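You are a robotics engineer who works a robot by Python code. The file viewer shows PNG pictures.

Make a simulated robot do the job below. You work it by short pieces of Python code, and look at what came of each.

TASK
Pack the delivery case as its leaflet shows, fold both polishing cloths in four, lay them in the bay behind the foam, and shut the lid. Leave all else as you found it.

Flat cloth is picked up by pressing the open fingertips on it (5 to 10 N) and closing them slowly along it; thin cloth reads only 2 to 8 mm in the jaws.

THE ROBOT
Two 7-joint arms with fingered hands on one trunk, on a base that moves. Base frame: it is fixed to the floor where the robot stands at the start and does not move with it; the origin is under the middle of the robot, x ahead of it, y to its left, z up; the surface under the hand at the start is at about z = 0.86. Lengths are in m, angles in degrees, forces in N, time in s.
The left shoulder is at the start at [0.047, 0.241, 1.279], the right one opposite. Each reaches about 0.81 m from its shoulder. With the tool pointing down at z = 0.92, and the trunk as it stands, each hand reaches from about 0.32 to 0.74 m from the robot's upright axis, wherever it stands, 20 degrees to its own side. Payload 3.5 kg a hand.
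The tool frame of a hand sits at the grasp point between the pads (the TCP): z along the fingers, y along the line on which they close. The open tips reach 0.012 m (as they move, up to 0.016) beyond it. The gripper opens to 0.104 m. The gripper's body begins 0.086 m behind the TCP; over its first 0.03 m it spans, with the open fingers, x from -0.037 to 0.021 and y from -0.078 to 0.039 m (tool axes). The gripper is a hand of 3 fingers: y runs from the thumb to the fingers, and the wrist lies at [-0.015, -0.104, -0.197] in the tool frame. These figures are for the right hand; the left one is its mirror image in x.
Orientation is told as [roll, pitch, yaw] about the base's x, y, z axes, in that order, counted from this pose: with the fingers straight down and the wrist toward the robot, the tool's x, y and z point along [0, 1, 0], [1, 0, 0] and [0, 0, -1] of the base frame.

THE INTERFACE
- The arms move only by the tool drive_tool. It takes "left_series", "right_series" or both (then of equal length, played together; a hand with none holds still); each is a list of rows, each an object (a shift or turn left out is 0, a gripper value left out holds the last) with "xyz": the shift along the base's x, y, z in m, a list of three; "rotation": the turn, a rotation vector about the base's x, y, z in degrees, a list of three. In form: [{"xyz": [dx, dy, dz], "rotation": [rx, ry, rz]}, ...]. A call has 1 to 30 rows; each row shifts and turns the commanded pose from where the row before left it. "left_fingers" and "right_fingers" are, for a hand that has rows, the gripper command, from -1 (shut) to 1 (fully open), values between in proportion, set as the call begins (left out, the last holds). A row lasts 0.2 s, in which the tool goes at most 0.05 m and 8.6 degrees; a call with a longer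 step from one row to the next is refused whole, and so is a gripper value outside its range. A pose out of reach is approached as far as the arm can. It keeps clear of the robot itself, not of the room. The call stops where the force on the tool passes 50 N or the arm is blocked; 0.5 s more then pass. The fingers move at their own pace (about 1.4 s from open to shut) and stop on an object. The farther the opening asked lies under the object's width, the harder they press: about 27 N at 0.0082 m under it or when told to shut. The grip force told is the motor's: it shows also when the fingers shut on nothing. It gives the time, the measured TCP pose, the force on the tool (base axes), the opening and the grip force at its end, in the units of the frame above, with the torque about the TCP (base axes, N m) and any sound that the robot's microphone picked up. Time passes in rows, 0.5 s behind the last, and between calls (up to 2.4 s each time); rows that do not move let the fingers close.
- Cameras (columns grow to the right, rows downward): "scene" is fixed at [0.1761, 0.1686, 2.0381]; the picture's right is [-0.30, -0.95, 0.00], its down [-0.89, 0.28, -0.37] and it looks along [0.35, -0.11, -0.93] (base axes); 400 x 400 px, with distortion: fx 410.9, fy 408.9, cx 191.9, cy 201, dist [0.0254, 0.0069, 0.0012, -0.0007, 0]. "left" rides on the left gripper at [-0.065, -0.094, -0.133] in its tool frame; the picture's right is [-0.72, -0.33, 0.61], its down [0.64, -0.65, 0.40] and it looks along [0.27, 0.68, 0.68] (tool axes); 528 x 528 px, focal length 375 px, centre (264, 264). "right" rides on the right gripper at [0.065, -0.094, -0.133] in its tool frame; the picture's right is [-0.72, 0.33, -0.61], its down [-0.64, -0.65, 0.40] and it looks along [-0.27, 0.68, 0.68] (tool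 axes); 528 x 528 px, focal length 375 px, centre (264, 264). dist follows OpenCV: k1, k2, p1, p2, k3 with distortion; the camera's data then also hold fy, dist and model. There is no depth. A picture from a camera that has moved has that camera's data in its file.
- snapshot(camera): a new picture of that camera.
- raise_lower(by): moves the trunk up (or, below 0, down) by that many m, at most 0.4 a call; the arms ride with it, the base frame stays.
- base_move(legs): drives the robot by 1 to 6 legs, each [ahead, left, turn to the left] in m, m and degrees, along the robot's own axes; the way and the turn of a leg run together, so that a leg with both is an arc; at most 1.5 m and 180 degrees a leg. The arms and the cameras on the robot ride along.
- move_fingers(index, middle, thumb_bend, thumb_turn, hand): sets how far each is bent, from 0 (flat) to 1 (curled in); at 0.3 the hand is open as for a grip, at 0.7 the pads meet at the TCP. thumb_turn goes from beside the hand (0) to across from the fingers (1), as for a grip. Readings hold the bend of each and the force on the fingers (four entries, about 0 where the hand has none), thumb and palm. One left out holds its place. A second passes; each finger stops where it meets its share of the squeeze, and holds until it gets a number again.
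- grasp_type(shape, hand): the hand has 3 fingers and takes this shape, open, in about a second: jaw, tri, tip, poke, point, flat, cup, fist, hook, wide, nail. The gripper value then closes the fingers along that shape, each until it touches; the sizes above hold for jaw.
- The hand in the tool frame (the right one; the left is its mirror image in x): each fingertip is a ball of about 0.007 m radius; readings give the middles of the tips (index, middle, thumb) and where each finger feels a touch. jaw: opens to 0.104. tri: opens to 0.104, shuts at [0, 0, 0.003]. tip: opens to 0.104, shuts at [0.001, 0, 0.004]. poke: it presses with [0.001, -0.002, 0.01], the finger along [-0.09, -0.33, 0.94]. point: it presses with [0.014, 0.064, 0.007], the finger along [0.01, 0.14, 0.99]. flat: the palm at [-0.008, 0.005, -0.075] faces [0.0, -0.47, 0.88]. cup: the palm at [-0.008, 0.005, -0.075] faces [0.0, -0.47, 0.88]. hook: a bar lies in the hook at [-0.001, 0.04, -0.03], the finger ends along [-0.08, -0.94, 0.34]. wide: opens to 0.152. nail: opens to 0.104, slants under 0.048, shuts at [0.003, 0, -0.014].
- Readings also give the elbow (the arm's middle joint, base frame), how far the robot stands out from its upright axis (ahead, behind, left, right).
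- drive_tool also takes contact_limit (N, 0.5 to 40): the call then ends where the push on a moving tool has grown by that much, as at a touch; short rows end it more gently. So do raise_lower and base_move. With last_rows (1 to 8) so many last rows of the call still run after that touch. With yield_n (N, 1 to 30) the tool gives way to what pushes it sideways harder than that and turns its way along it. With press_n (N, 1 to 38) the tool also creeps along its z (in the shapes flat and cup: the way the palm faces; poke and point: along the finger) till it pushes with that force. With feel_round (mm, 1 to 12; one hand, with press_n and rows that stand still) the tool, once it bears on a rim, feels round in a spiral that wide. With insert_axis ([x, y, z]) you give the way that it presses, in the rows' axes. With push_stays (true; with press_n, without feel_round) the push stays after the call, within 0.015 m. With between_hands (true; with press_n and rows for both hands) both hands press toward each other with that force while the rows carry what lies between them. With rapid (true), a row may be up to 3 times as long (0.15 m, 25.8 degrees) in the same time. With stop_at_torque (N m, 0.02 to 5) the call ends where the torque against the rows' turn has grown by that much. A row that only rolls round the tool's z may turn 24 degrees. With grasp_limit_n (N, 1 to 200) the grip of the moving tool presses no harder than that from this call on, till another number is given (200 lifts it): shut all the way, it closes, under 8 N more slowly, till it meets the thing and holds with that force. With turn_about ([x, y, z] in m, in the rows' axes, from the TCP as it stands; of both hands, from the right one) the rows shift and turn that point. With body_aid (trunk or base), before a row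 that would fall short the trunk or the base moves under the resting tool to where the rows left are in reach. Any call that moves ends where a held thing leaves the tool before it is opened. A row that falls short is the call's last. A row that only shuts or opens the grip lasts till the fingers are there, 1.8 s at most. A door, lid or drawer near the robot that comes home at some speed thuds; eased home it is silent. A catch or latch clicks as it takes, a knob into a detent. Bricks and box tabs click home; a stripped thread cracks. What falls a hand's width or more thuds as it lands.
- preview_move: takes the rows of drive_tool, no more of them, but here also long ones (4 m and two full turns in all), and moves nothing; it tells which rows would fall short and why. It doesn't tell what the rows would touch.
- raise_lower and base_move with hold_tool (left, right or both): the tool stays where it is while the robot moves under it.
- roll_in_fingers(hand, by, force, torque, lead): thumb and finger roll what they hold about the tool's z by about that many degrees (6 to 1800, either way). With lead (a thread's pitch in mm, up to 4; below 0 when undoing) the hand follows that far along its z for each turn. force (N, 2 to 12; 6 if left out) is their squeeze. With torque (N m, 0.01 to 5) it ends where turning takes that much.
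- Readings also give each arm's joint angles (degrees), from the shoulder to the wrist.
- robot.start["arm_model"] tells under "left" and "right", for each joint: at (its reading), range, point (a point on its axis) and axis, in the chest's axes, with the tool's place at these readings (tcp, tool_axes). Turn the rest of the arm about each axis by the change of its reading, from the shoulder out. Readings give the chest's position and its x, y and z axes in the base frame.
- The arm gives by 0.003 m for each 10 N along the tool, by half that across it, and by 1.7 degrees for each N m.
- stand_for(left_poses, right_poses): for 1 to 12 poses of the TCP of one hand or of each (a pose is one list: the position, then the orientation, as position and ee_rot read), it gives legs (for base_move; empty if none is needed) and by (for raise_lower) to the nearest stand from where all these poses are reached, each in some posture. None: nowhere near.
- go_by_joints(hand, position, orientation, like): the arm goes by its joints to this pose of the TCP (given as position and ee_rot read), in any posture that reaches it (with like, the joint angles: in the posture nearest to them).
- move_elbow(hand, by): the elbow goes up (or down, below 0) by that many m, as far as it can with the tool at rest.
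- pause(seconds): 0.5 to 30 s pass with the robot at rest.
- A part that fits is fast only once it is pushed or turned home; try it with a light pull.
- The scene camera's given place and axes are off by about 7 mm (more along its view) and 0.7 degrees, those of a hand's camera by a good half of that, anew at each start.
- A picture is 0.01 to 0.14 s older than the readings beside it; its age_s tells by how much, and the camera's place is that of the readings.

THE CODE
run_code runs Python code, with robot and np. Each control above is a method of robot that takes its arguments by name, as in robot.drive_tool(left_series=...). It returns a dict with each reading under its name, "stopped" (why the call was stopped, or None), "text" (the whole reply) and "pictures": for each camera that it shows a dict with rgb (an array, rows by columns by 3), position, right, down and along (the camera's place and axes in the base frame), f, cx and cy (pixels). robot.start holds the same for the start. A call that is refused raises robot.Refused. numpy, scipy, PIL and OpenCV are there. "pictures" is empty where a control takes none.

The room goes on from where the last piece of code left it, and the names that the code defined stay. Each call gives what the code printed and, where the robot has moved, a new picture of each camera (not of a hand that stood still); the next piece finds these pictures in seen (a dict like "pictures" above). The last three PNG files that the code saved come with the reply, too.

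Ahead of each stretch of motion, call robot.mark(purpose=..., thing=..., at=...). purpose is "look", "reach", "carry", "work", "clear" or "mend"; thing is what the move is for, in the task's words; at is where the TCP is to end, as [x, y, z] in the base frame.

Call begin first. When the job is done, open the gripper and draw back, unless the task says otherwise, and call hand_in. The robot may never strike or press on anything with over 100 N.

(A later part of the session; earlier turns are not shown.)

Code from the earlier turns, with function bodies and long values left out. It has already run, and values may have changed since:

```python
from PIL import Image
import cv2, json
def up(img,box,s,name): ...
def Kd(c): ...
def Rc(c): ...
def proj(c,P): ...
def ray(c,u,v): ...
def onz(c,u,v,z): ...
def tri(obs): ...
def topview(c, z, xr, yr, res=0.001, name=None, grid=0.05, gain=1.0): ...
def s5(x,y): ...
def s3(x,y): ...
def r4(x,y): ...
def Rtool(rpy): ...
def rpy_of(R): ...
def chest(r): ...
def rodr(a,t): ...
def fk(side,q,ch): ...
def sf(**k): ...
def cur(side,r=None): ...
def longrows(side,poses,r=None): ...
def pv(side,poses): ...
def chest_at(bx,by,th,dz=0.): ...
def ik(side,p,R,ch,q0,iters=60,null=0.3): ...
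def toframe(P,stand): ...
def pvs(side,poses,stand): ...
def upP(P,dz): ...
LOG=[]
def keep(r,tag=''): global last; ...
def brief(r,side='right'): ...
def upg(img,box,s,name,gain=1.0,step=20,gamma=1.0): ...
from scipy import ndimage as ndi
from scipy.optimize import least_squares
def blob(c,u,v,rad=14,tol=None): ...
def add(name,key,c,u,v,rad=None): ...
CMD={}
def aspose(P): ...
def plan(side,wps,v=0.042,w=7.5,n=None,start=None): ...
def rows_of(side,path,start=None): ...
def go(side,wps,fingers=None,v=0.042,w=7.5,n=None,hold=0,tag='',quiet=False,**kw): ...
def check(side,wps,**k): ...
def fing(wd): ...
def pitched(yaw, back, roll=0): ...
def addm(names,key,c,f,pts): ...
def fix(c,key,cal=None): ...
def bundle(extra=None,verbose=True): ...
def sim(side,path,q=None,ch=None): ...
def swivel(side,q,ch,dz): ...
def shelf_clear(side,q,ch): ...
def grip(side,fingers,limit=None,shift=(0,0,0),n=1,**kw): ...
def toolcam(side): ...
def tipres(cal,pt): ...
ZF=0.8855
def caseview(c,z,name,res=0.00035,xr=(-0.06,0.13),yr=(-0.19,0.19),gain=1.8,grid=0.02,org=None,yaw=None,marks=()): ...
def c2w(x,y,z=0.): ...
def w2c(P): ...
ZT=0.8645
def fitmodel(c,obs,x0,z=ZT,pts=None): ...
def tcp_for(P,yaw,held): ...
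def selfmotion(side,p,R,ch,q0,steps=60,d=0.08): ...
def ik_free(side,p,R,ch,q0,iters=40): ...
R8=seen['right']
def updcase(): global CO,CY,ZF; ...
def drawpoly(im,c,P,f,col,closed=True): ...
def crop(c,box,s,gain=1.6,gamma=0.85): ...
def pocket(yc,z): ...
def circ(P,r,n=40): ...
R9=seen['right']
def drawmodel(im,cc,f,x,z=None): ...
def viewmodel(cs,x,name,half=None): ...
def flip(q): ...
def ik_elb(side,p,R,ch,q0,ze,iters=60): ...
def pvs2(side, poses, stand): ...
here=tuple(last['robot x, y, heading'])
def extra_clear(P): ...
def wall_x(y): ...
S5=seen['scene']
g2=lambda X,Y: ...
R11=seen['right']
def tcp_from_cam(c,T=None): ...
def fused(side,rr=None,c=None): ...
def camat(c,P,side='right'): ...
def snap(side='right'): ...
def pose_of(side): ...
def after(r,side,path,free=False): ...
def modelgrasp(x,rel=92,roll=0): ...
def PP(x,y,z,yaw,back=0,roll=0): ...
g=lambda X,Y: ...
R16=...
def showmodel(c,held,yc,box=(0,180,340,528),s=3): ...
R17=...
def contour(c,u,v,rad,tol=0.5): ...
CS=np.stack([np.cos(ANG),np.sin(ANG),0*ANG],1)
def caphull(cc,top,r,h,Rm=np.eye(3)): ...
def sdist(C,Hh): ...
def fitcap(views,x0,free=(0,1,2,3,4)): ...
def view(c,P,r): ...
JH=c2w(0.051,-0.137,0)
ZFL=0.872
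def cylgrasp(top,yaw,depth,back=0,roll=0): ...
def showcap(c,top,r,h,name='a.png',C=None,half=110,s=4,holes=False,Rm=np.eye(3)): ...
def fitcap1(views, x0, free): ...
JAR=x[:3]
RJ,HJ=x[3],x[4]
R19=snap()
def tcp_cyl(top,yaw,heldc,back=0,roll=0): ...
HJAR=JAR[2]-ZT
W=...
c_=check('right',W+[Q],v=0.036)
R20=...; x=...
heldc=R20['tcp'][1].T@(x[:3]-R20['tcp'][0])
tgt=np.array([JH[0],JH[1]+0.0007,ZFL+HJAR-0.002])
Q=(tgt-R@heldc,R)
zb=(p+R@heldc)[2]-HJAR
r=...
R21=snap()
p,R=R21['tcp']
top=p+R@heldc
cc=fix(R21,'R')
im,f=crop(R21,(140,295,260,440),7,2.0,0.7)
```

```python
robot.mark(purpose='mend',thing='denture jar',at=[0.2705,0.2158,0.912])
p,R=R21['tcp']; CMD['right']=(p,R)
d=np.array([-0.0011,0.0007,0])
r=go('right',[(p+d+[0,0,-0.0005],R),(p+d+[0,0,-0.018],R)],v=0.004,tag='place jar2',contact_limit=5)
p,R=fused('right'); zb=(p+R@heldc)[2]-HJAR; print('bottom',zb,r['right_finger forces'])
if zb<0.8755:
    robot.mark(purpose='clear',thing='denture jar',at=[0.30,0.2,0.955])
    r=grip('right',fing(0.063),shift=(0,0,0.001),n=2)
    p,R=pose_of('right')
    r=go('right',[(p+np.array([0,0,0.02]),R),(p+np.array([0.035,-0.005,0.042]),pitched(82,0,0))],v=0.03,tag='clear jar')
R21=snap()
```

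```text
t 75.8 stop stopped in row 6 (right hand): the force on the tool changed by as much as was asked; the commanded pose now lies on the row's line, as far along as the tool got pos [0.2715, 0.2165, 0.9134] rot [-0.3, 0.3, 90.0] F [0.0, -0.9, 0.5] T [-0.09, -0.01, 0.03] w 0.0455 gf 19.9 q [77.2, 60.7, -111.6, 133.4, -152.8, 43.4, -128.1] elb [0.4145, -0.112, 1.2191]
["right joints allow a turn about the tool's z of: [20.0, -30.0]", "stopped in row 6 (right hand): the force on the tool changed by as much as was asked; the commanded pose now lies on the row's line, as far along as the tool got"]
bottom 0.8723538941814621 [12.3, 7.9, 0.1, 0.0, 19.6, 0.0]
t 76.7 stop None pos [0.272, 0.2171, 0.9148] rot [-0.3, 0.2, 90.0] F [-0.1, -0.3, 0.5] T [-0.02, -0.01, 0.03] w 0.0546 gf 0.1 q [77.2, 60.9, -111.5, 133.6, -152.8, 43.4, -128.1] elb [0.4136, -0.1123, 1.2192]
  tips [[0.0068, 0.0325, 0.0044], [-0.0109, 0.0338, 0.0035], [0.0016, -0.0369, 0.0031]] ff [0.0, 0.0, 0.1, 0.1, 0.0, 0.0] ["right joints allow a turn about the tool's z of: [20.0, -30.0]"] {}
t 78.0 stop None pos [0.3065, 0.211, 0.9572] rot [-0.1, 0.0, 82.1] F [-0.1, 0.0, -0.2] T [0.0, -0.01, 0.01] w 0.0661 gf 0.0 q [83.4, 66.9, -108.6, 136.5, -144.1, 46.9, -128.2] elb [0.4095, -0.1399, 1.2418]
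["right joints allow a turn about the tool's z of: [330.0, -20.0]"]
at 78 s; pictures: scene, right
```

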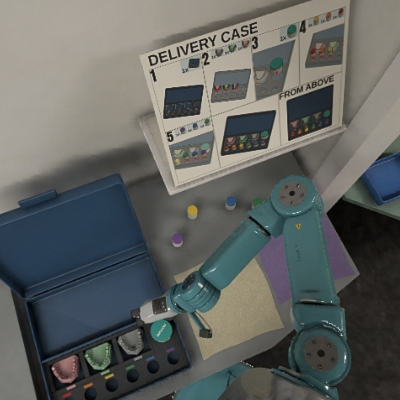

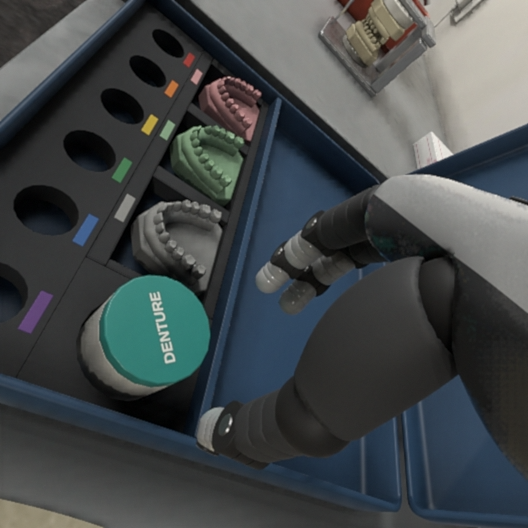

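```python
def holefit(c,i,mask=None,r0=0.0159,P0=None,key='R'):
    cc=fix(c,key); P0=c2w(*HOLE[i],ZF) if P0 is None else P0
    g=cv2.GaussianBlur(c['rgb'].astype(np.float32).mean(2),(0,0),0.7)
    A=np.linspace(0,2*np.pi,72,endpoint=False); rr=np.arange(r0-0.004,r0+0.0041,0.0001); pts=[]
    for a in A:
        P=P0+np.outer(rr,[np.cos(a),np.sin(a),0]); uv=proj(cc,P).astype(np.float32)
        if uv.min()<1 or uv.max()>526: continue
        if mask is not None and mask[uv[:,1].astype(int),uv[:,0].astype(int)].any(): continue
        v=cv2.remap(g,uv[:,0][None],uv[:,1][None],cv2.INTER_LINEAR)[0]; d=np.gradient(ndi.gaussian_filter1d(v,2))
        k=np.argmax(d[4:-4])+4
        if v[min(k+10,len(v)-1)]-v[max(k-10,0)]>6 and v[min(k+10,len(v)-1)]<110: pts.append(P[k,:2])
    pts=np.array(pts)
    if len(pts)<14: return None
    s=least_squares(lambda x:np.linalg.norm(pts-x[:2],axis=1)-x[2],[*P0[:2],r0],loss='cauchy',f_scale=0.0002,x_scale=0.001)
    s2=least_squares(lambda x:np.linalg.norm(pts-x[:2],axis=1)-RH,s.x[:2],loss='cauchy',f_scale=0.0002,x_scale=0.001)
    return s.x,s2.x,int((np.abs(s2.fun)<0.0004).sum())
HOLE=[[-0.0222,0.1393-0.0557*i] for i in range(6)]; RH=0.0159
for nme,c in(('R16',R16),('R17',R17),('R20',R20),('R21',R21),('R8',R8),('R9',R9)):
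    for i in range(6):
        h=holefit(c,i)
        if h and h[2]>25: print(nme,i,((w2c([*h[0][:2],0])[:2]-HOLE[i])*1000).round(1),round(h[0][2]*1000,1),h[2])
VI={'yellow':[0.5731,0.039,0.9045],'red':[0.6726,0.0433,0.9045],'orange':[0.591,0.2572,0.9045],'purple':[0.5048,0.1062,0.9045],'blue':[0.5684,-0.081,0.9045],'green':[0.5417,-0.156,0.9045]}
HI=dict(red=0,orange=1,yellow=2,green=3,blue=4,purple=5)
for n,y1,b,y2s in(('yellow',30,0,(45,70,90)),('red',8,8,(45,70,90))):
    v=VI[n]; h=c2w(*HOLE[HI[n]])
    for y2 in y2s: print(n,y2,pvs2('right',[PP(0.43,0.12,0.955,55),PP(v[0]-0.02,v[1],0.94,y1,b),PP(v[0],v[1],0.897,y1,b),PP(v[0]-0.03,v[1],0.95,y1,b),PP(0.4,0.18,0.965,(y1+y2)/2,b),PP(h[0],h[1],0.96,y2,b),PP(h[0],h[1],0.904,y2,b)],here))
```

```text
R16 0 [-0.7 -2.1] 15.6 41
R16 1 [-0.5 -1.7] 15.7 45
R16 2 [-0.3 -1.4] 15.8 58
R16 3 [-0.1 -0.9] 15.9 59
R16 4 [ 0.  -0.4] 15.9 43
R17 0 [-0.4 -2.1] 15.6 52
R17 1 [-0.1 -1.7] 15.8 58
R17 2 [-0.  -1.4] 15.8 59
R17 3 [ 0.2 -1. ] 15.9 61
R20 0 [-0.9 -2.5] 15.5 33
R20 1 [-1.  -2.1] 15.2 30
R20 2 [-0.6 -1.7] 15.6 46
R20 3 [-0.4 -1.1] 15.8 61
R20 4 [-0.2 -0.7] 15.9 63
R20 5 [-0.1 -0.3] 15.9 56
R21 0 [ 0.5 -1.5] 15.6 43
R21 1 [ 0.5 -1.3] 15.7 46
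R21 2 [ 0.6 -1.1] 15.8 56
R21 3 [ 0.8 -0.9] 15.9 67
R21 4 [ 0.8 -0.7] 15.9 65
R8 0 [0.3 1.2] 15.9 52
R8 1 [0.4 1.5] 16.0 31
R9 0 [ 0.1 -0.9] 15.9 59
R9 1 [ 0.2 -0.9] 16.0 42
yellow 45 every row is in reach
yellow 70 every row is in reach
yellow 90 every row is in reach
red 45 every row is in reach
red 70 every row is in reach
red 90 every row is in reach
at 78 s; pictures: scene
```

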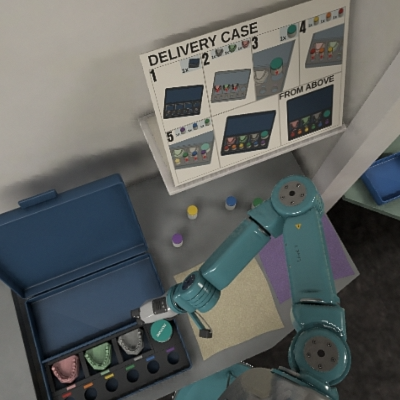

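```python
ZF=0.885; HOLE=[[-0.0221,0.1385-0.0555*i] for i in range(6)]
RV,HC,HV=0.0144,0.007,0.040
def findvial(c,top,free=(0,1),off=None):
    cc=fix(c,'R'); top=np.array(top,float)
    if off is None:
        d=cc['position']-top; d[2]=0; off=0.005*d/np.linalg.norm(d)
        if 'tcp' in c: off=c['tcp'][1]@np.array([0.005,0.003,0])
    x,m,vs=fitcap1([view(c,top+off,0.02)],[*top,RV,HC],free); return x[:3],m,vs[0][1]
def pickvial(name,yaw,back,via,roll=0,depth=0.011,hover=(-0.006,0,0.034),opening=0.052,**kw):
    G=cylgrasp(VI[name],yaw,depth,back,roll)
    W=via+[(G[0]+np.array(hover),G[1])]
    c_=check('right',W+[G],w=8); s_=sim('right',plan('right',W+[G])); print(c_,s_)
    assert 'every' in c_[1] and min(s_[0].values())>0.008
    robot.mark(purpose='reach',thing=name+' vial',at=G[0].tolist())
    r=go('right',W,fingers=fing(opening),w=8,tag='hover '+name,**kw)
    print(shelf_clear('right',r['right_joint angles'],chest(r)),r['right_fingertips'])
    c=snap(); x,m,C=findvial(c,VI[name]); print('vial',x.round(4),(x-VI[name]).round(4),m,len(C))
    showcap(c,x,RV,(0,HC,HV),half=100,C=C); return c,x
R22,x=pickvial('yellow',32,0,[PP(0.44,0.115,0.955,55)])
```

```text
(10, 'every row is in reach') ({'wrist': 0.021, 'fore': 0.04, 'elbow': 0.072, 'hand': 0.037}, np.float64(0.0), array([  81.,   84., -112.,  101., -140.,   30., -116.]))
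t 80.3 stop None pos [0.5653, 0.0395, 0.9303] rot [0.3, -0.1, 32.0] F [0.4, 0.0, 0.7] T [0.02, -0.05, 0.02] w 0.0524 gf 0.0 q [77.5, 88.4, -102.6, 106.5, -134.8, 34.8, -122.2] elb [0.3597, -0.24, 1.2596]
["right joints allow a turn about the tool's z of: [320.0, -10.0]"]
{'wrist': 0.02, 'fore': 0.037, 'elbow': 0.125, 'hand': 0.035} [[0.0058, 0.0329, 0.0038], [-0.0108, 0.0332, 0.0029], [0.0, -0.0335, 0.0031]]
vial [0.5742 0.0387 0.9045] [ 0.0011 -0.0003  0.    ] 0.2 130
at 80 s; pictures: scene, right, a.png
```

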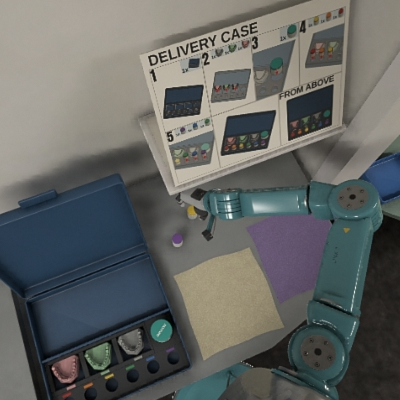

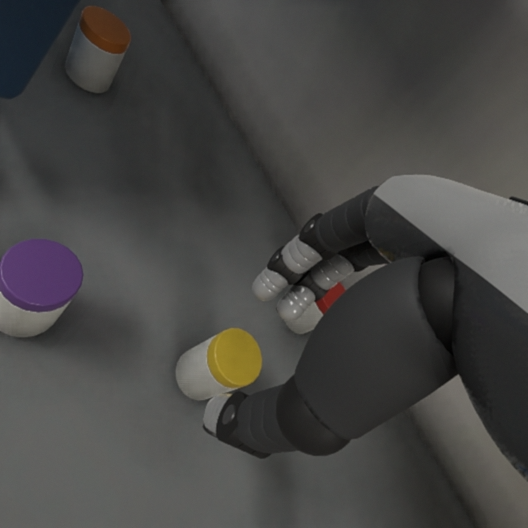

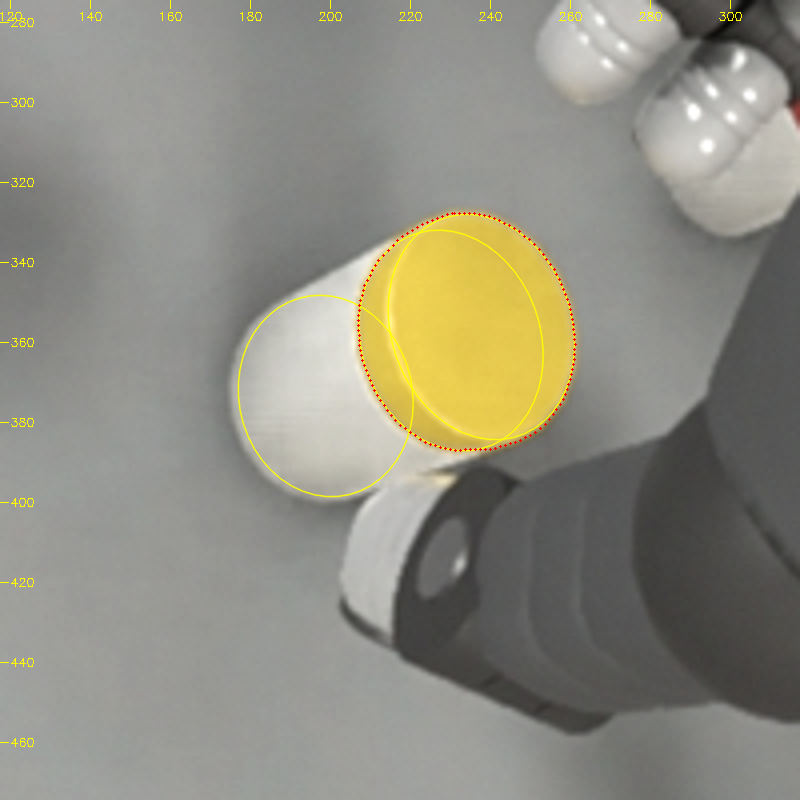

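```python
def bodyedge(c,top,bot,rb,span=0.003):
    # outline points of the white body: its lower arc and its sides
    cc=fix(c,'R'); g=cv2.GaussianBlur(c['rgb'].astype(np.float32).min(2),(0,0),0.7)
    d=cc['position']-bot; a0=np.arctan2(d[1],d[0]); pts=[]; rr=np.arange(rb-span,rb+span+1e-6,0.0001)
    R=c['tcp'][1]; th=np.arctan2(-R[1,1],-R[0,1])   # toward the thumb
    for a in a0+np.radians(np.arange(-80,81,4)):
        P=bot+np.outer(rr,[np.cos(a),np.sin(a),0]); uv=proj(cc,P).astype(np.float32)
        if uv[len(rr)//2,0]>200 and uv[len(rr)//2,1]>372: continue
        v=cv2.remap(g,uv[:,0][None],uv[:,1][None],cv2.INTER_LINEAR)[0]; dd=np.gradient(ndi.gaussian_filter1d(v,2)); k=np.argmin(dd[3:-3])+3
        if v[max(k-8,0)]-v[min(k+8,len(v)-1)]>8: pts.append(P[k])
    pts=np.array(pts)
    s=least_squares(lambda x:np.linalg.norm(pts[:,:2]-x,axis=1)-rb,bot[:2],loss='cauchy',f_scale=0.0002,x_scale=0.001)
    return np.r_[s.x,bot[2]],int((np.abs(s.fun)<0.0004).sum()),proj(cc,pts)
for hv,rb in((0.040,0.0144),(0.040,0.0148),(0.041,0.0146),(0.042,0.0144)):
    b,n,_=bodyedge(R22,x,x-[0,0,hv],rb); print(hv,rb,((b-x)[:2]*1000).round(1),n)
HV,RB=0.041,0.0146
def takevial(name,x,yaw,back=0,roll=0,depth=0.011,limit=16):
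    VI[name]=list(x); G=cylgrasp(x,yaw,depth,back,roll)
    r=go('right',[(G[0]+np.array([0,0,0.02]),G[1]),G],v=0.016,tag='at '+name)
    r=grip('right',-1,limit,n=2)
    c=snap(); t,m,C=findvial(c,x); b,n,E=bodyedge(c,t,t-[0,0,HV],RB)
    p,R=c['tcp']; print('in hand',(R.T@(t-p)).round(4),m,len(C),'lean mm',((b-t)[:2]*1000).round(1),n)
    showcap(c,t,RV,(0,HC,HV),half=100,C=np.vstack([C,E])); return R.T@(t-p),R.T@(b-p)
ht,hb=takevial('yellow',x,32)
```

```text
0.04 0.0144 [-1.2  0.2] 37
0.04 0.0148 [-0.7  0.1] 37
0.041 0.0146 [-0.4  0.2] 38
0.042 0.0144 [-0.1  0.2] 38
t 81.4 stop None pos [0.5741, 0.0416, 0.8965] rot [0.1, 0.0, 32.1] F [-0.2, 0.0, 0.1] T [0.03, 0.02, -0.02] w 0.0524 gf 0.2 q [73.5, 84.4, -104.1, 100.8, -140.0, 30.0, -116.8] elb [0.3701, -0.2259, 1.2518]
["right joints allow a turn about the tool's z of: [180.0, -10.0]"]
t 83.3 stop None pos [0.5739, 0.0417, 0.8967] rot [0.1, 0.0, 32.1] F [0.5, -0.1, -0.6] T [-0.02, 0.01, 0.01] w 0.0212 gf 10.9 q [73.6, 84.4, -104.1, 100.9, -140.0, 30.0, -116.8] elb [0.3701, -0.2259, 1.2518]
  tips [[0.0061, 0.0148, 0.0039], [-0.0109, 0.0172, 0.0039], [0.0006, -0.0213, 0.0027]] ff [9.6, 5.1, 0.0, 0.0, 13.5, 0.0] ["right joints allow a turn about the tool's z of: [180.0, -10.0]"] {'right_touch': [[0.0031, 0.012, 0.0036], [-0.0093, 0.0123, 0.0037], [-0.0011, -0.0156, 0.0032]]}
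in hand [-0.0028 -0.0006 -0.0075] 0.28 100 lean mm [-0.4 -1.1] 23
at 83 s; pictures: scene, right, a.png
```

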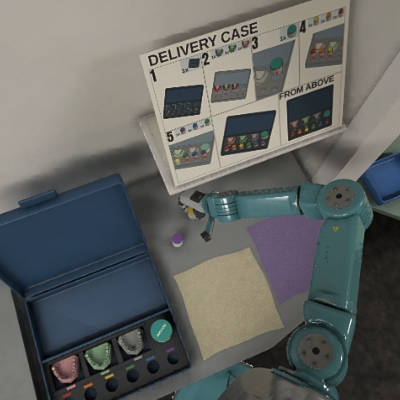

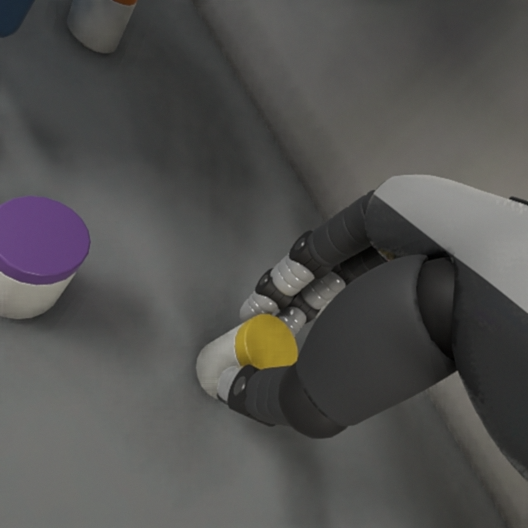

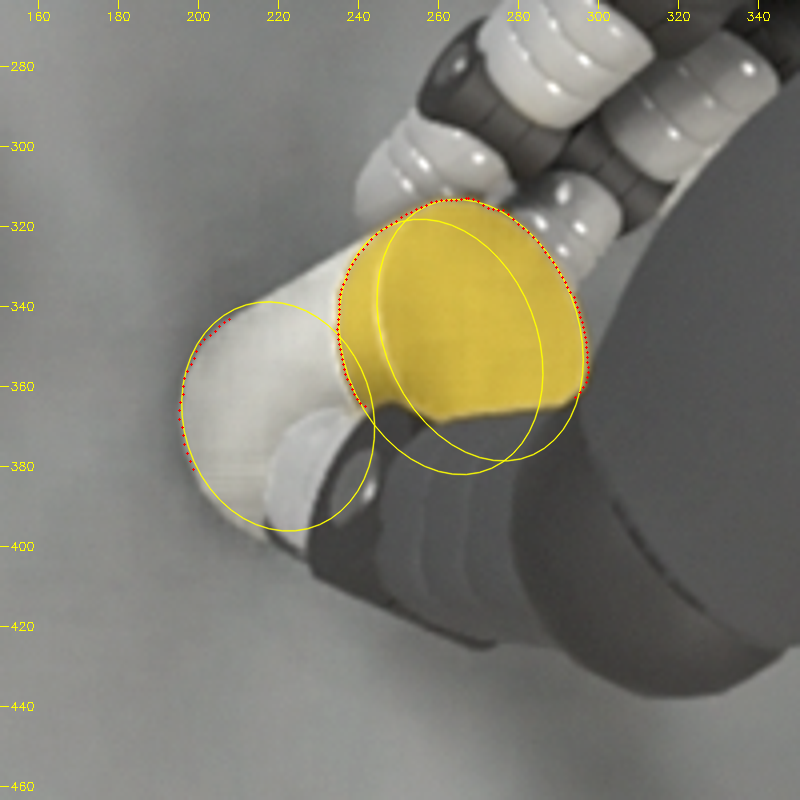

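```python
def bodyedge(c,top,bot,rb,span=0.003):
    cc=fix(c,'R'); g=cv2.GaussianBlur(c['rgb'].astype(np.float32).min(2),(0,0),0.7)
    d=cc['position']-bot; a0=np.arctan2(d[1],d[0]); pts=[]; rr=np.arange(rb-span,rb+span+1e-6,0.0001)
    for a in a0+np.radians(np.arange(-80,81,4)):
        P=bot+np.outer(rr,[np.cos(a),np.sin(a),0]); uv=proj(cc,P).astype(np.float32)
        if uv[len(rr)//2,0]>212 and uv[len(rr)//2,1]>372: continue
        v=cv2.remap(g,uv[:,0][None],uv[:,1][None],cv2.INTER_LINEAR)[0]; dd=np.gradient(ndi.gaussian_filter1d(v,2)); k=np.argmin(dd[3:-3])+3
        if v[max(k-8,0)]-v[min(k+8,len(v)-1)]>8: pts.append(P[k])
    pts=np.array(pts)
    s=least_squares(lambda x:np.linalg.norm(pts[:,:2]-x,axis=1)-rb,bot[:2],loss='cauchy',f_scale=0.0002,x_scale=0.001)
    return np.r_[s.x,bot[2]],int((np.abs(s.fun)<0.0004).sum()),proj(cc,pts)
FILLED=set()
def measure_hover(name,ht,hb):
    c=snap(); p,R=c['tcp']; cc=fix(c,'R'); i=HI[name]
    t,m,C=findvial(c,p+R@ht); b,n,E=bodyedge(c,t,p+R@hb,RB,0.004); b,n,E=bodyedge(c,t,b,RB,0.002)
    mask=np.zeros((528,528),np.uint8)
    cv2.fillConvexPoly(mask,cv2.convexHull(proj(cc,np.vstack([t+(RB+0.001)*CS,b+(RB+0.001)*CS])).astype(np.int32)),1)
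    cv2.fillPoly(mask,[np.array([[212,400],[225,360],[235,290],[300,200],[380,170],[528,170],[528,528],[300,450],[230,420]],np.int32)],1)
    offs=[]
    for j in range(6):
        if abs(j-i)<=1 and j not in FILLED:
            h=holefit(c,j,mask)
            if h and h[2]>=14: d=h[1]-c2w(*HOLE[j])[:2]; offs.append((d,h[2]*(1.5 if j==i else 0.6))); print('  hole',j,(d*1000).round(1),round(h[0][2]*1000,1),h[2])
    d=sum(o*w for o,w in offs)/sum(w for o,w in offs) if offs else np.zeros(2)
    H=c2w(*HOLE[i],ZF)+np.r_[d,0]
    print('bottom-hole mm',((b-H)*1000).round(1),n,'top-hole',((t-H)[:2]*1000).round(1),m)
    im,f=crop(c,(150,300,310,440),6,1.6,0.7)
    drawpoly(im,cc,H+RH*CS,f,(0,255,0)); drawpoly(im,cc,b+RB*CS,f,(255,255,0)); drawpoly(im,cc,t+RV*CS,f,(255,255,0))
    Image.fromarray(im).save('a.png')
    return c,t,b,H
def carryvial(name,ht,hb,yaw,via,back=0,roll=0,**kw):
    R=pitched(yaw,back,roll); h=c2w(*HOLE[HI[name]],ZF)
    Q=(h+[0,0,0.007]-R@hb,R)
    W=via+[(Q[0]+np.array([0.008,-0.006,0.03]),R),Q]
    c_=check('right',W+[(Q[0]-[0,0,0.021],R)],v=0.04,w=8); s_=sim('right',plan('right',W)); print(c_,s_)
    assert 'every' in c_[1] and min(s_[0].values())>0.008
    robot.mark(purpose='carry',thing=name+' vial',at=(Q[0]-[0,0,0.02]).tolist())
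    r=go('right',W,v=0.04,w=8,tag='hover hole '+name,**kw); print(r['right_finger forces'],r['right_fingertips'])
    return measure_hover(name,ht,hb)
p,R=pose_of('right')
M=carryvial('yellow',ht,hb,70,[(p+[-0.003,0,0.025],R),PP(0.53,0.065,0.952,35,3),PP(0.39,0.19,0.968,50),PP(0.25,0.32,0.968,66)])
```

```text
(16, 'every row is in reach') ({'wrist': 0.028, 'fore': 0.04, 'elbow': 0.044, 'hand': 0.041}, np.float64(0.0), array([  73.,   20., -101.,  116., -153.,   75.,  -98.]))
t 87.0 stop None pos [0.1805, 0.374, 0.9258] rot [-0.4, -0.3, 69.9] F [-0.1, 0.3, -0.9] T [0.01, -0.02, 0.02] w 0.0193 gf 10.9 q [73.5, 19.4, -101.5, 116.1, -153.2, 75.7, -97.7] elb [0.3691, 0.0917, 1.1678]
["right joints allow a turn about the tool's z of: [330.0, -50.0]"]
[8.7, 6.0, 0.0, 0.0, 13.0, 0.0] [[0.0061, 0.0148, 0.0039], [-0.0109, 0.0172, 0.0039], [0.0006, -0.0213, 0.0027]]
  hole 1 [-1.5  1.5] 15.9 54
  hole 3 [-1.2  1.4] 16.0 42
bottom-hole mm [ 0.2 -1.7  6.7] 32 top-hole [ 0.3 -0.5] 0.29
at 87 s; pictures: scene, right, a.png
```

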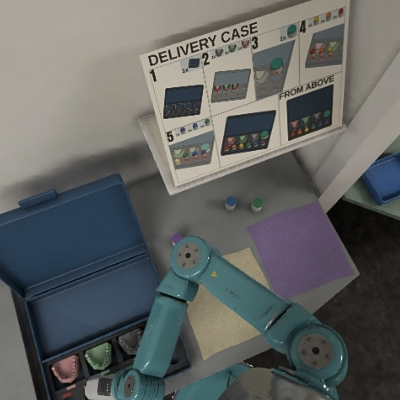

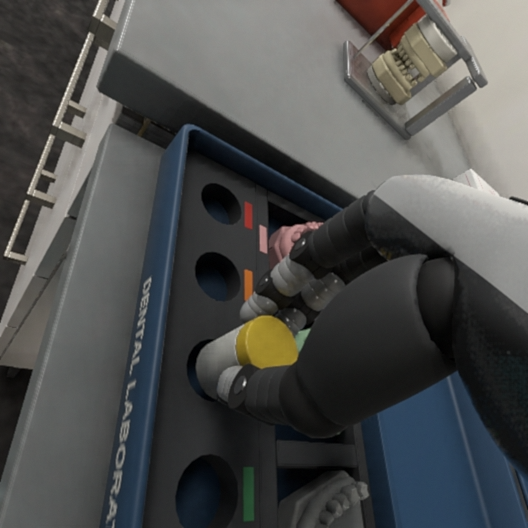

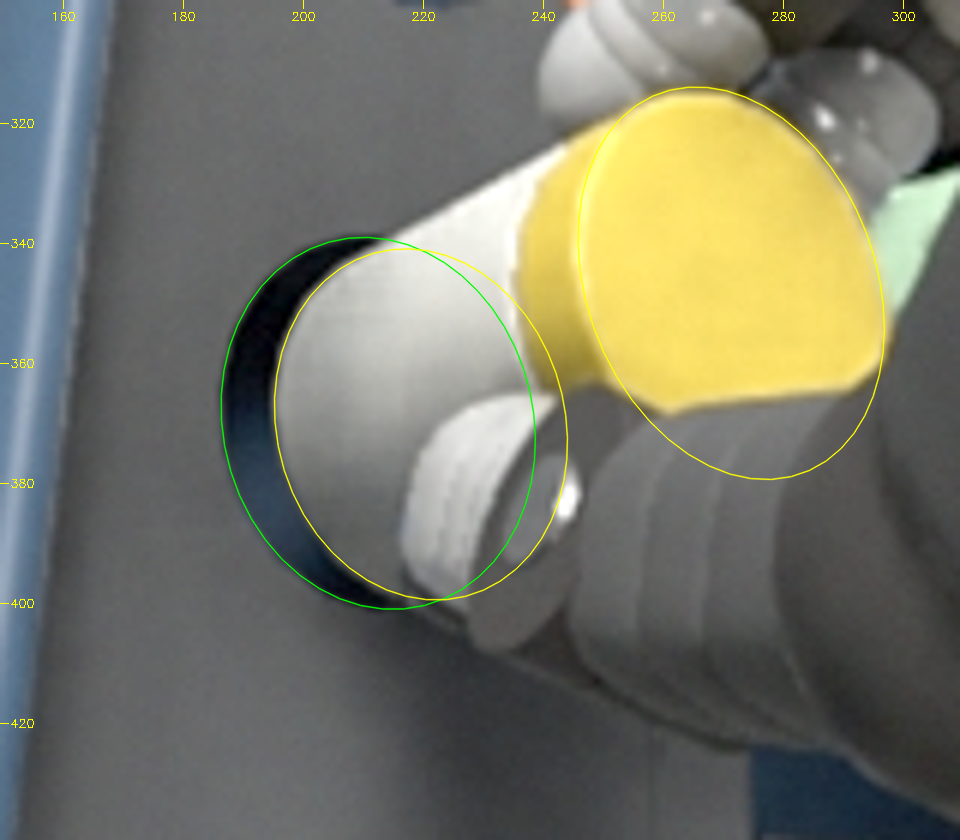

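```python
def insertvial(name,M,away=(0.02,-0.02,0.052),yaw_to=None,opening=0.040):
    c,t,b,H=M; p,R=c['tcp']; CMD['right']=(p,R); hb_=R.T@(b-p)
    d=H-b; d[2]=0
    path=[(p+d+[0,0,-0.002],R)]+[(p+d+[0,0,-z],R) for z in np.linspace(0.0055,b[2]-ZFL+0.002,5)]
    r=keep(robot.drive_tool(right_series=rows_of('right',path),contact_limit=4),'insert '+name); after(r,'right',path); brief(r)
    p2,R2=fused('right'); zb=(p2+R2@hb_)[2]; print('bottom',round(zb,4),r['right_finger forces'])
    if zb>0.876: return False
    robot.mark(purpose='clear',thing=name+' vial',at=(p2+np.array(away)).tolist())
    r=grip('right',fing(opening),shift=(0,0,0.001),n=2)
    p,R=pose_of('right'); R1=R if yaw_to is None else rodr([0,0,1],np.radians(yaw_to))@R
    r=go('right',[(p+np.array([0,0,0.024]),R),(p+np.array(away),R1)],v=0.03,tag='clear '+name)
    FILLED.add(HI[name]); return True
print(insertvial('yellow',M,away=(0.03,-0.025,0.05),yaw_to=-8))
```

```text
t 88.7 stop None pos [0.1813, 0.377, 0.9045] rot [-0.2, -0.3, 69.9] F [0.2, -0.1, 3.0] T [0.01, 0.01, -0.03] w 0.0193 gf 15.0 q [71.6, 18.9, -103.0, 113.2, -155.8, 73.4, -97.3] elb [0.3621, 0.0919, 1.1561]
bottom 0.8709 [7.9, 5.1, 0.0, 0.0, 12.0, 0.0]
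t 89.6 stop None pos [0.1814, 0.3745, 0.9037] rot [-0.3, 0.2, 69.9] F [0.3, -0.1, -0.1] T [0.04, -0.01, 0.01] w 0.0296 gf 0.1 q [71.8, 18.9, -102.9, 113.1, -155.0, 73.4, -97.6] elb [0.364, 0.0911, 1.159]
  tips [[0.006, 0.0211, 0.0036], [-0.0123, 0.0213, 0.0048], [0.0001, -0.0264, 0.0033]] ff [0.1, 0.0, 0.0, 0.0, 0.0, 0.1] ["right joints allow a turn about the tool's z of: [330.0, -50.0]"] {}
t 90.9 stop None pos [0.212, 0.3495, 0.9551] rot [0.0, 0.0, 61.9] F [0.2, -0.7, 0.8] T [-0.03, -0.03, -0.03] w 0.0388 gf 0.1 q [76.1, 25.1, -98.7, 122.9, -150.0, 82.2, -93.1] elb [0.3867, 0.0704, 1.1848]
["right joints allow a turn about the tool's z of: [330.0, -60.0]"]
True
at 91 s; pictures: scene, right
```

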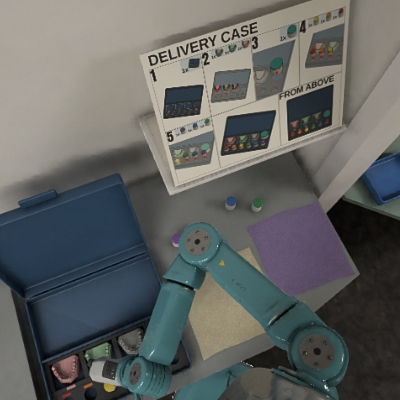

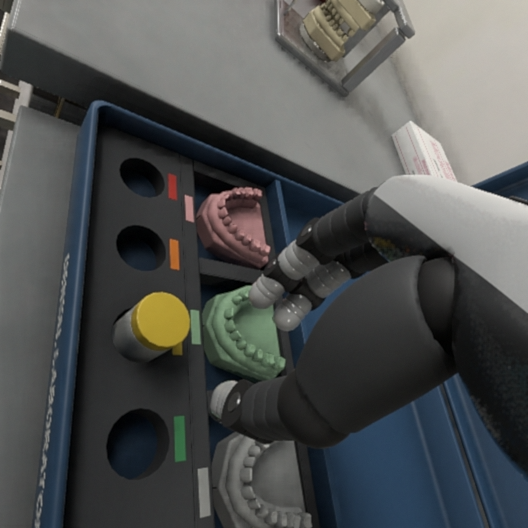

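```python
cc=fix(R22,'R'); print([onz(cc,u,v,0.8635).round(3) for u,v in((166,5),(215,85),(262,160),(420,440),(470,520))])
cc=fix(R11,'R'); print([onz(cc,u,v,0.8635).round(3) for u,v in((2,386),(100,264),(200,150))])
R23,x=pickvial('red',5,9,[PP(0.38,0.20,0.96,35,2),PP(0.53,0.075,0.952,12,10),PP(0.61,0.045,0.94,6,13)],hover=(-0.014,0,0.031),opening=0.048)
```

```text
[array([0.707, 0.363, 0.864]), array([0.718, 0.27 , 0.864]), array([0.729, 0.185, 0.864]), array([ 0.743, -0.1  ,  0.864]), array([ 0.754, -0.177,  0.864])]
[array([ 0.743, -0.029,  0.864]), array([ 0.751, -0.094,  0.864]), array([ 0.763, -0.214,  0.864])]
(16, 'every row is in reach') ({'wrist': 0.028, 'fore': 0.023, 'elbow': 0.046, 'hand': 0.043}, np.float64(0.0), array([  71.,   72., -100.,   84., -153.,   43.,  -87.]))
t 94.4 stop None pos [0.6582, 0.0455, 0.9305] rot [0.1, -8.9, 5.0] F [1.0, -0.3, 0.2] T [0.0, 0.03, -0.02] w 0.0464 gf 0.1 q [74.9, 76.4, -99.3, 92.7, -150.9, 48.6, -89.1] elb [0.392, -0.1856, 1.2399]
["right joints allow a turn about the tool's z of: [110.0, -30.0]"]
{'wrist': 0.029, 'fore': 0.021, 'elbow': 0.086, 'hand': 0.04} [[0.0064, 0.0312, 0.0044], [-0.0113, 0.0304, 0.004], [-0.0002, -0.0323, 0.0028]]
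vial [0.675  0.0419 0.9045] [ 0.0024 -0.0014  0.    ] 0.12 150
at 94 s; pictures: scene, right, a.png
```

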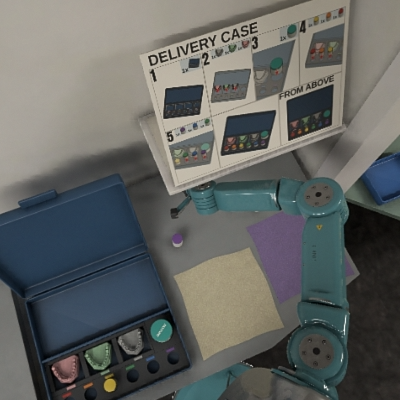

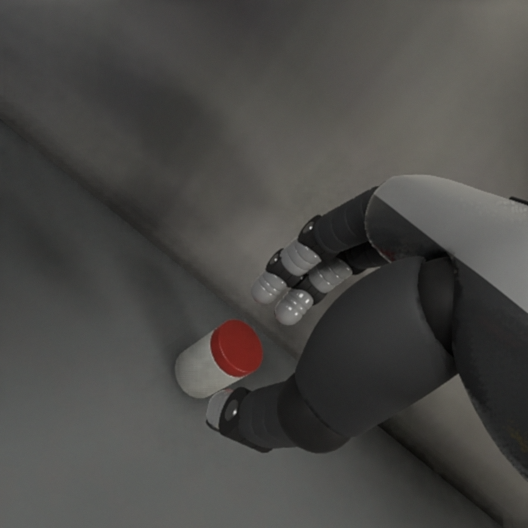

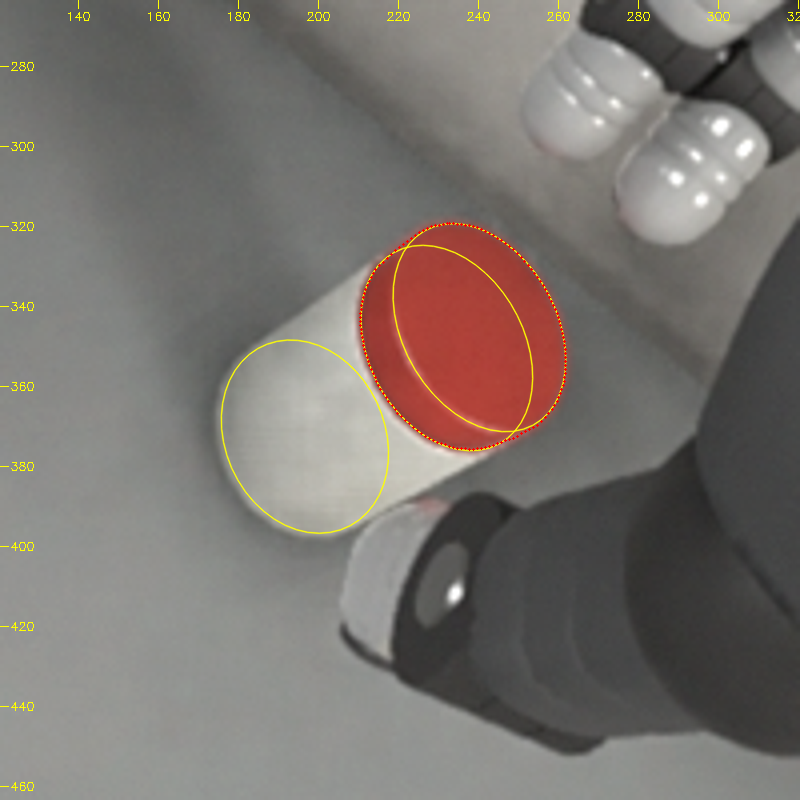

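```python
ht,hb=takevial('red',x,5,9,depth=0.012)
```

```text
t 95.7 stop None pos [0.674, 0.0434, 0.896] rot [0.0, -9.0, 5.0] F [0.1, 0.4, -0.3] T [-0.01, 0.01, 0.01] w 0.0464 gf 0.0 q [71.0, 71.9, -99.8, 83.8, -153.0, 42.8, -86.6] elb [0.3954, -0.1692, 1.2244]
["right joints allow a turn about the tool's z of: [100.0, -30.0]"]
t 97.2 stop None pos [0.6741, 0.0433, 0.8959] rot [0.0, -9.0, 4.9] F [-1.0, 1.5, 0.4] T [0.02, -0.01, 0.0] w 0.0216 gf 11.8 q [70.9, 71.9, -99.8, 83.8, -153.0, 42.7, -86.5] elb [0.3979, -0.1688, 1.2243]
  tips [[0.0061, 0.0162, 0.0042], [-0.0108, 0.0168, 0.0045], [-0.0011, -0.0207, 0.0027]] ff [7.9, 3.5, 0.1, 0.1, 10.7, 0.0] ["right joints allow a turn about the tool's z of: [100.0, -30.0]"] {'right_touch': [[0.0051, 0.0127, 0.0041], [-0.0088, 0.0132, 0.0038], [-0.0019, -0.016, 0.004]]}
in hand [-0.0008  0.0013 -0.0091] 0.2 108 lean mm [0.1 0. ] 31
at 97 s; pictures: scene, right, a.png
```

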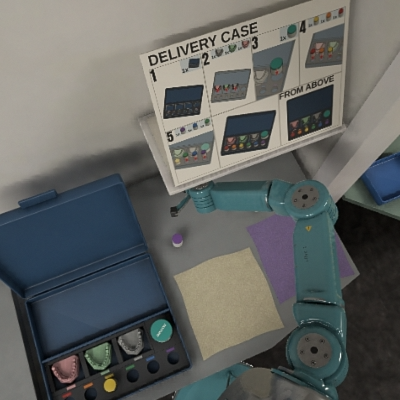

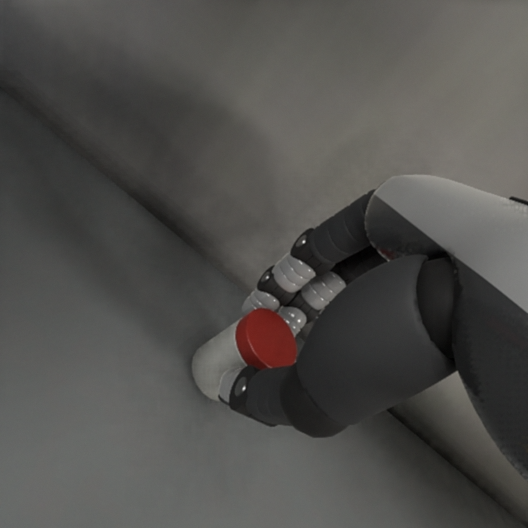

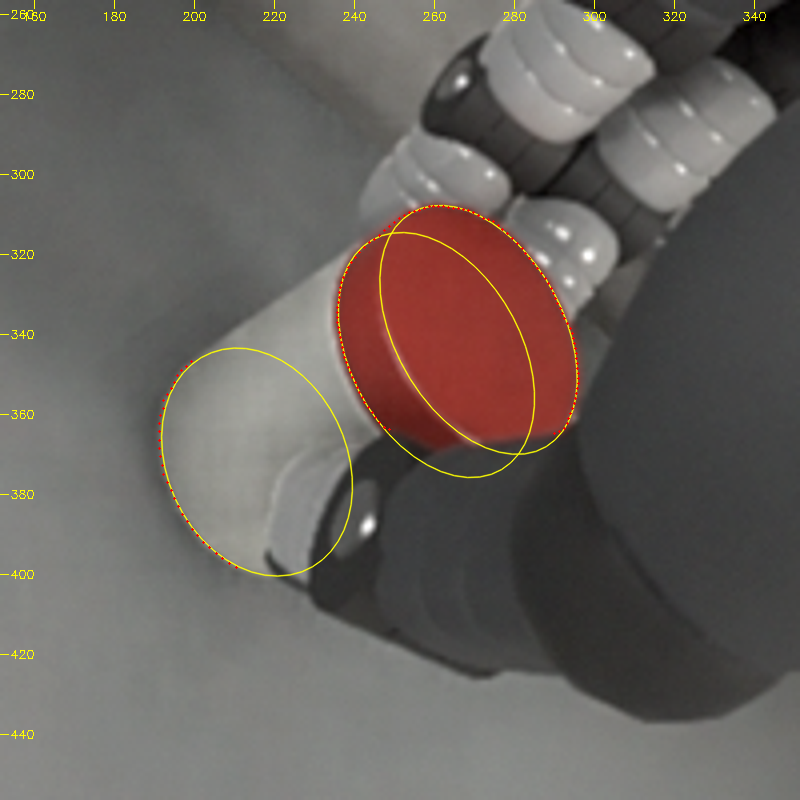

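```python
p,R=pose_of('right')
M=carryvial('red',ht,hb,60,[(p+[-0.005,0,0.018],R),PP(0.61,0.05,0.942,8,13),PP(0.52,0.09,0.958,18,10),PP(0.38,0.25,0.968,40,9),PP(0.24,0.42,0.968,57,9)],back=9)
```

```text
(20, 'every row is in reach') ({'wrist': 0.032, 'fore': 0.022, 'elbow': 0.046, 'hand': 0.048}, np.float64(0.0), array([  71.,    2.,  -99.,   93., -160.,   76.,  -92.]))
t 99.0 stop stopped in row 7 (right hand): the held thing left the tool; the commanded pose is now the measured one pos [0.5151, 0.0941, 0.9566] rot [-0.1, -10.0, 18.6] F [0.0, 0.1, 0.3] T [0.02, -0.03, 0.03] w 0.0067 gf 0.1 q [69.1, 83.1, -95.0, 126.3, -162.9, 63.7, -84.0] elb [0.3719, -0.2163, 1.2448]
["right joints allow a turn about the tool's z of: [290.0, -40.0]", 'stopped in row 7 (right hand): the held thing left the tool; the commanded pose is now the measured one']
[0.0, 0.1, 0.0, 0.1, 0.1, 0.0] [[0.0056, 0.0098, 0.0044], [-0.0107, 0.0089, 0.0042], [-0.0004, -0.0103, 0.0022]]
bottom-hole mm [ 312.4 -373.4   40.7] 3 top-hole [ 361.9 -382.3] 25.34
at 99 s; pictures: scene, right, a.png
```

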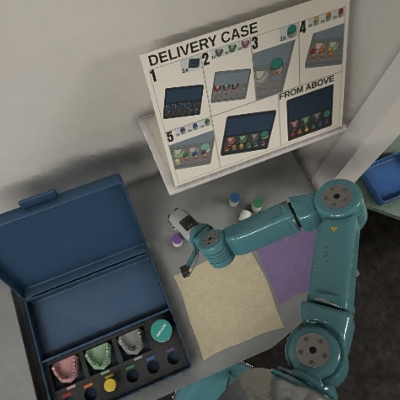

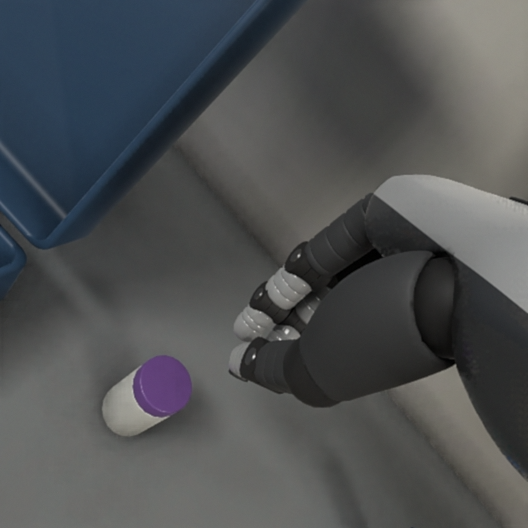

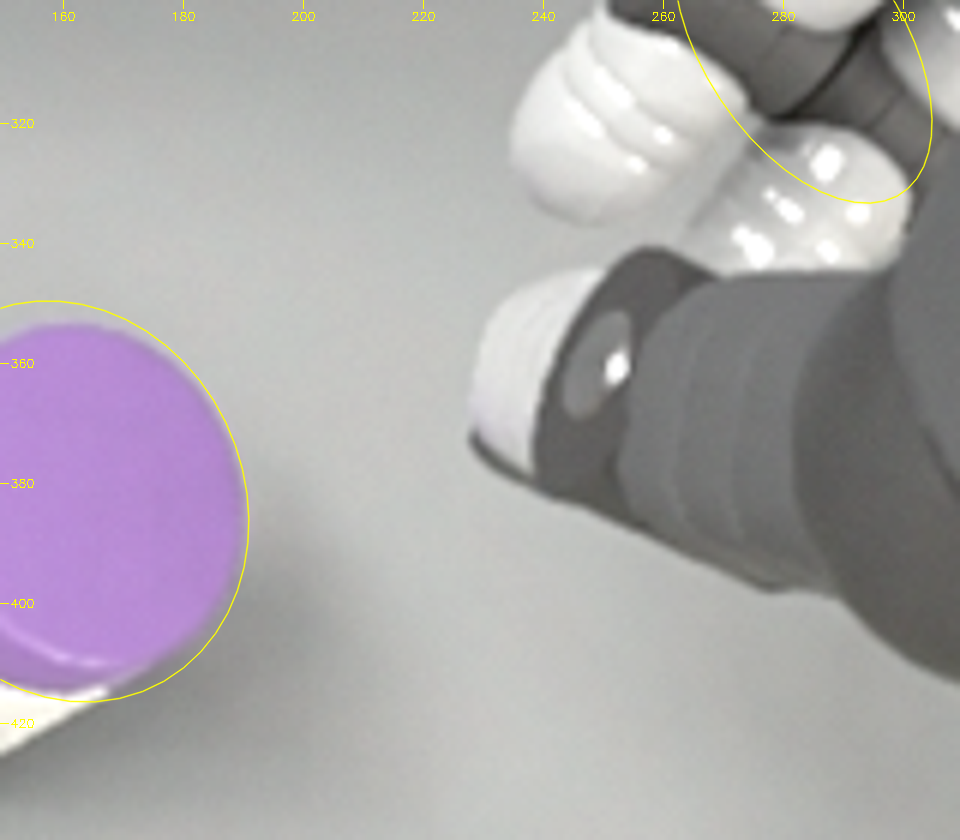

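```python
S6=seen['scene']
upg(S6['rgb'],(200,170,290,250),11,'a.png',1.5,step=10)
upg(S5['rgb'],(200,170,290,250),11,'b.png',1.5,step=10)
print(LOG[-1][1]['text'])
```

```text
t: 99.0
left_position: [-0.1393, 0.6151, 1.2773]
left_ee_rot: [0.0, 0.0, 44.7]
left_ft_force: [0.8, -0.2, 0.5]
left_torque: [0.0, 0.05, 0.01]
left_grip_width: 0.1038
left_grip_force: 0.1
left_shape: jaw
left_bend: [0.3, 0.3, 0.3, 0.97]
left_finger forces: [0.0, 0.0, 0.0, 0.0, 0.0, 0.0]
left_fingertips: [[-0.006, 0.0569, 0.0029], [0.0113, 0.0588, 0.004], [-0.0001, -0.0591, 0.0023]]
left_joint angles: [65.0, 103.3, -21.3, 123.6, 101.7, -85.6, 28.0]
left_elbow: [-0.4523, 0.4759, 1.3288]
right_position: [0.5151, 0.0941, 0.9566]
right_ee_rot: [-0.1, -10.0, 18.6]
right_ft_force: [0.0, 0.1, 0.3]
right_torque: [0.02, -0.03, 0.03]
right_grip_width: 0.0067
right_grip_force: 0.1
right_shape: jaw
right_bend: [0.68, 0.69, 0.67, 1.0]
right_finger forces: [0.0, 0.1, 0.0, 0.1, 0.1, 0.0]
right_fingertips: [[0.0056, 0.0098, 0.0044], [-0.0107, 0.0089, 0.0042], [-0.0004, -0.0103, 0.0022]]
right_joint angles: [69.1, 83.1, -95.0, 126.3, -162.9, 63.7, -84.0]
right_elbow: [0.3719, -0.2163, 1.2448]
right joints allow a turn about the tool's z of: [290.0, -40.0]
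trunk travel left (down, up): [-0.374, 0.381]
robot x, y, heading: [-0.0772, 0.0922, 44.9]
stands out: [0.464, 0.24, 0.606, 0.603]
chest position: [-0.0614, 0.1079, 1.2793]
chest axes: [[0.7071, 0.7031, -0.0757], [-0.705, 0.7092, 0.001], [0.0543, 0.0527, 0.9971]]
stopped in row 7 (right hand): the held thing left the tool; the commanded pose is now the measured one
at 99 s; pictures: a.png, b.png
```

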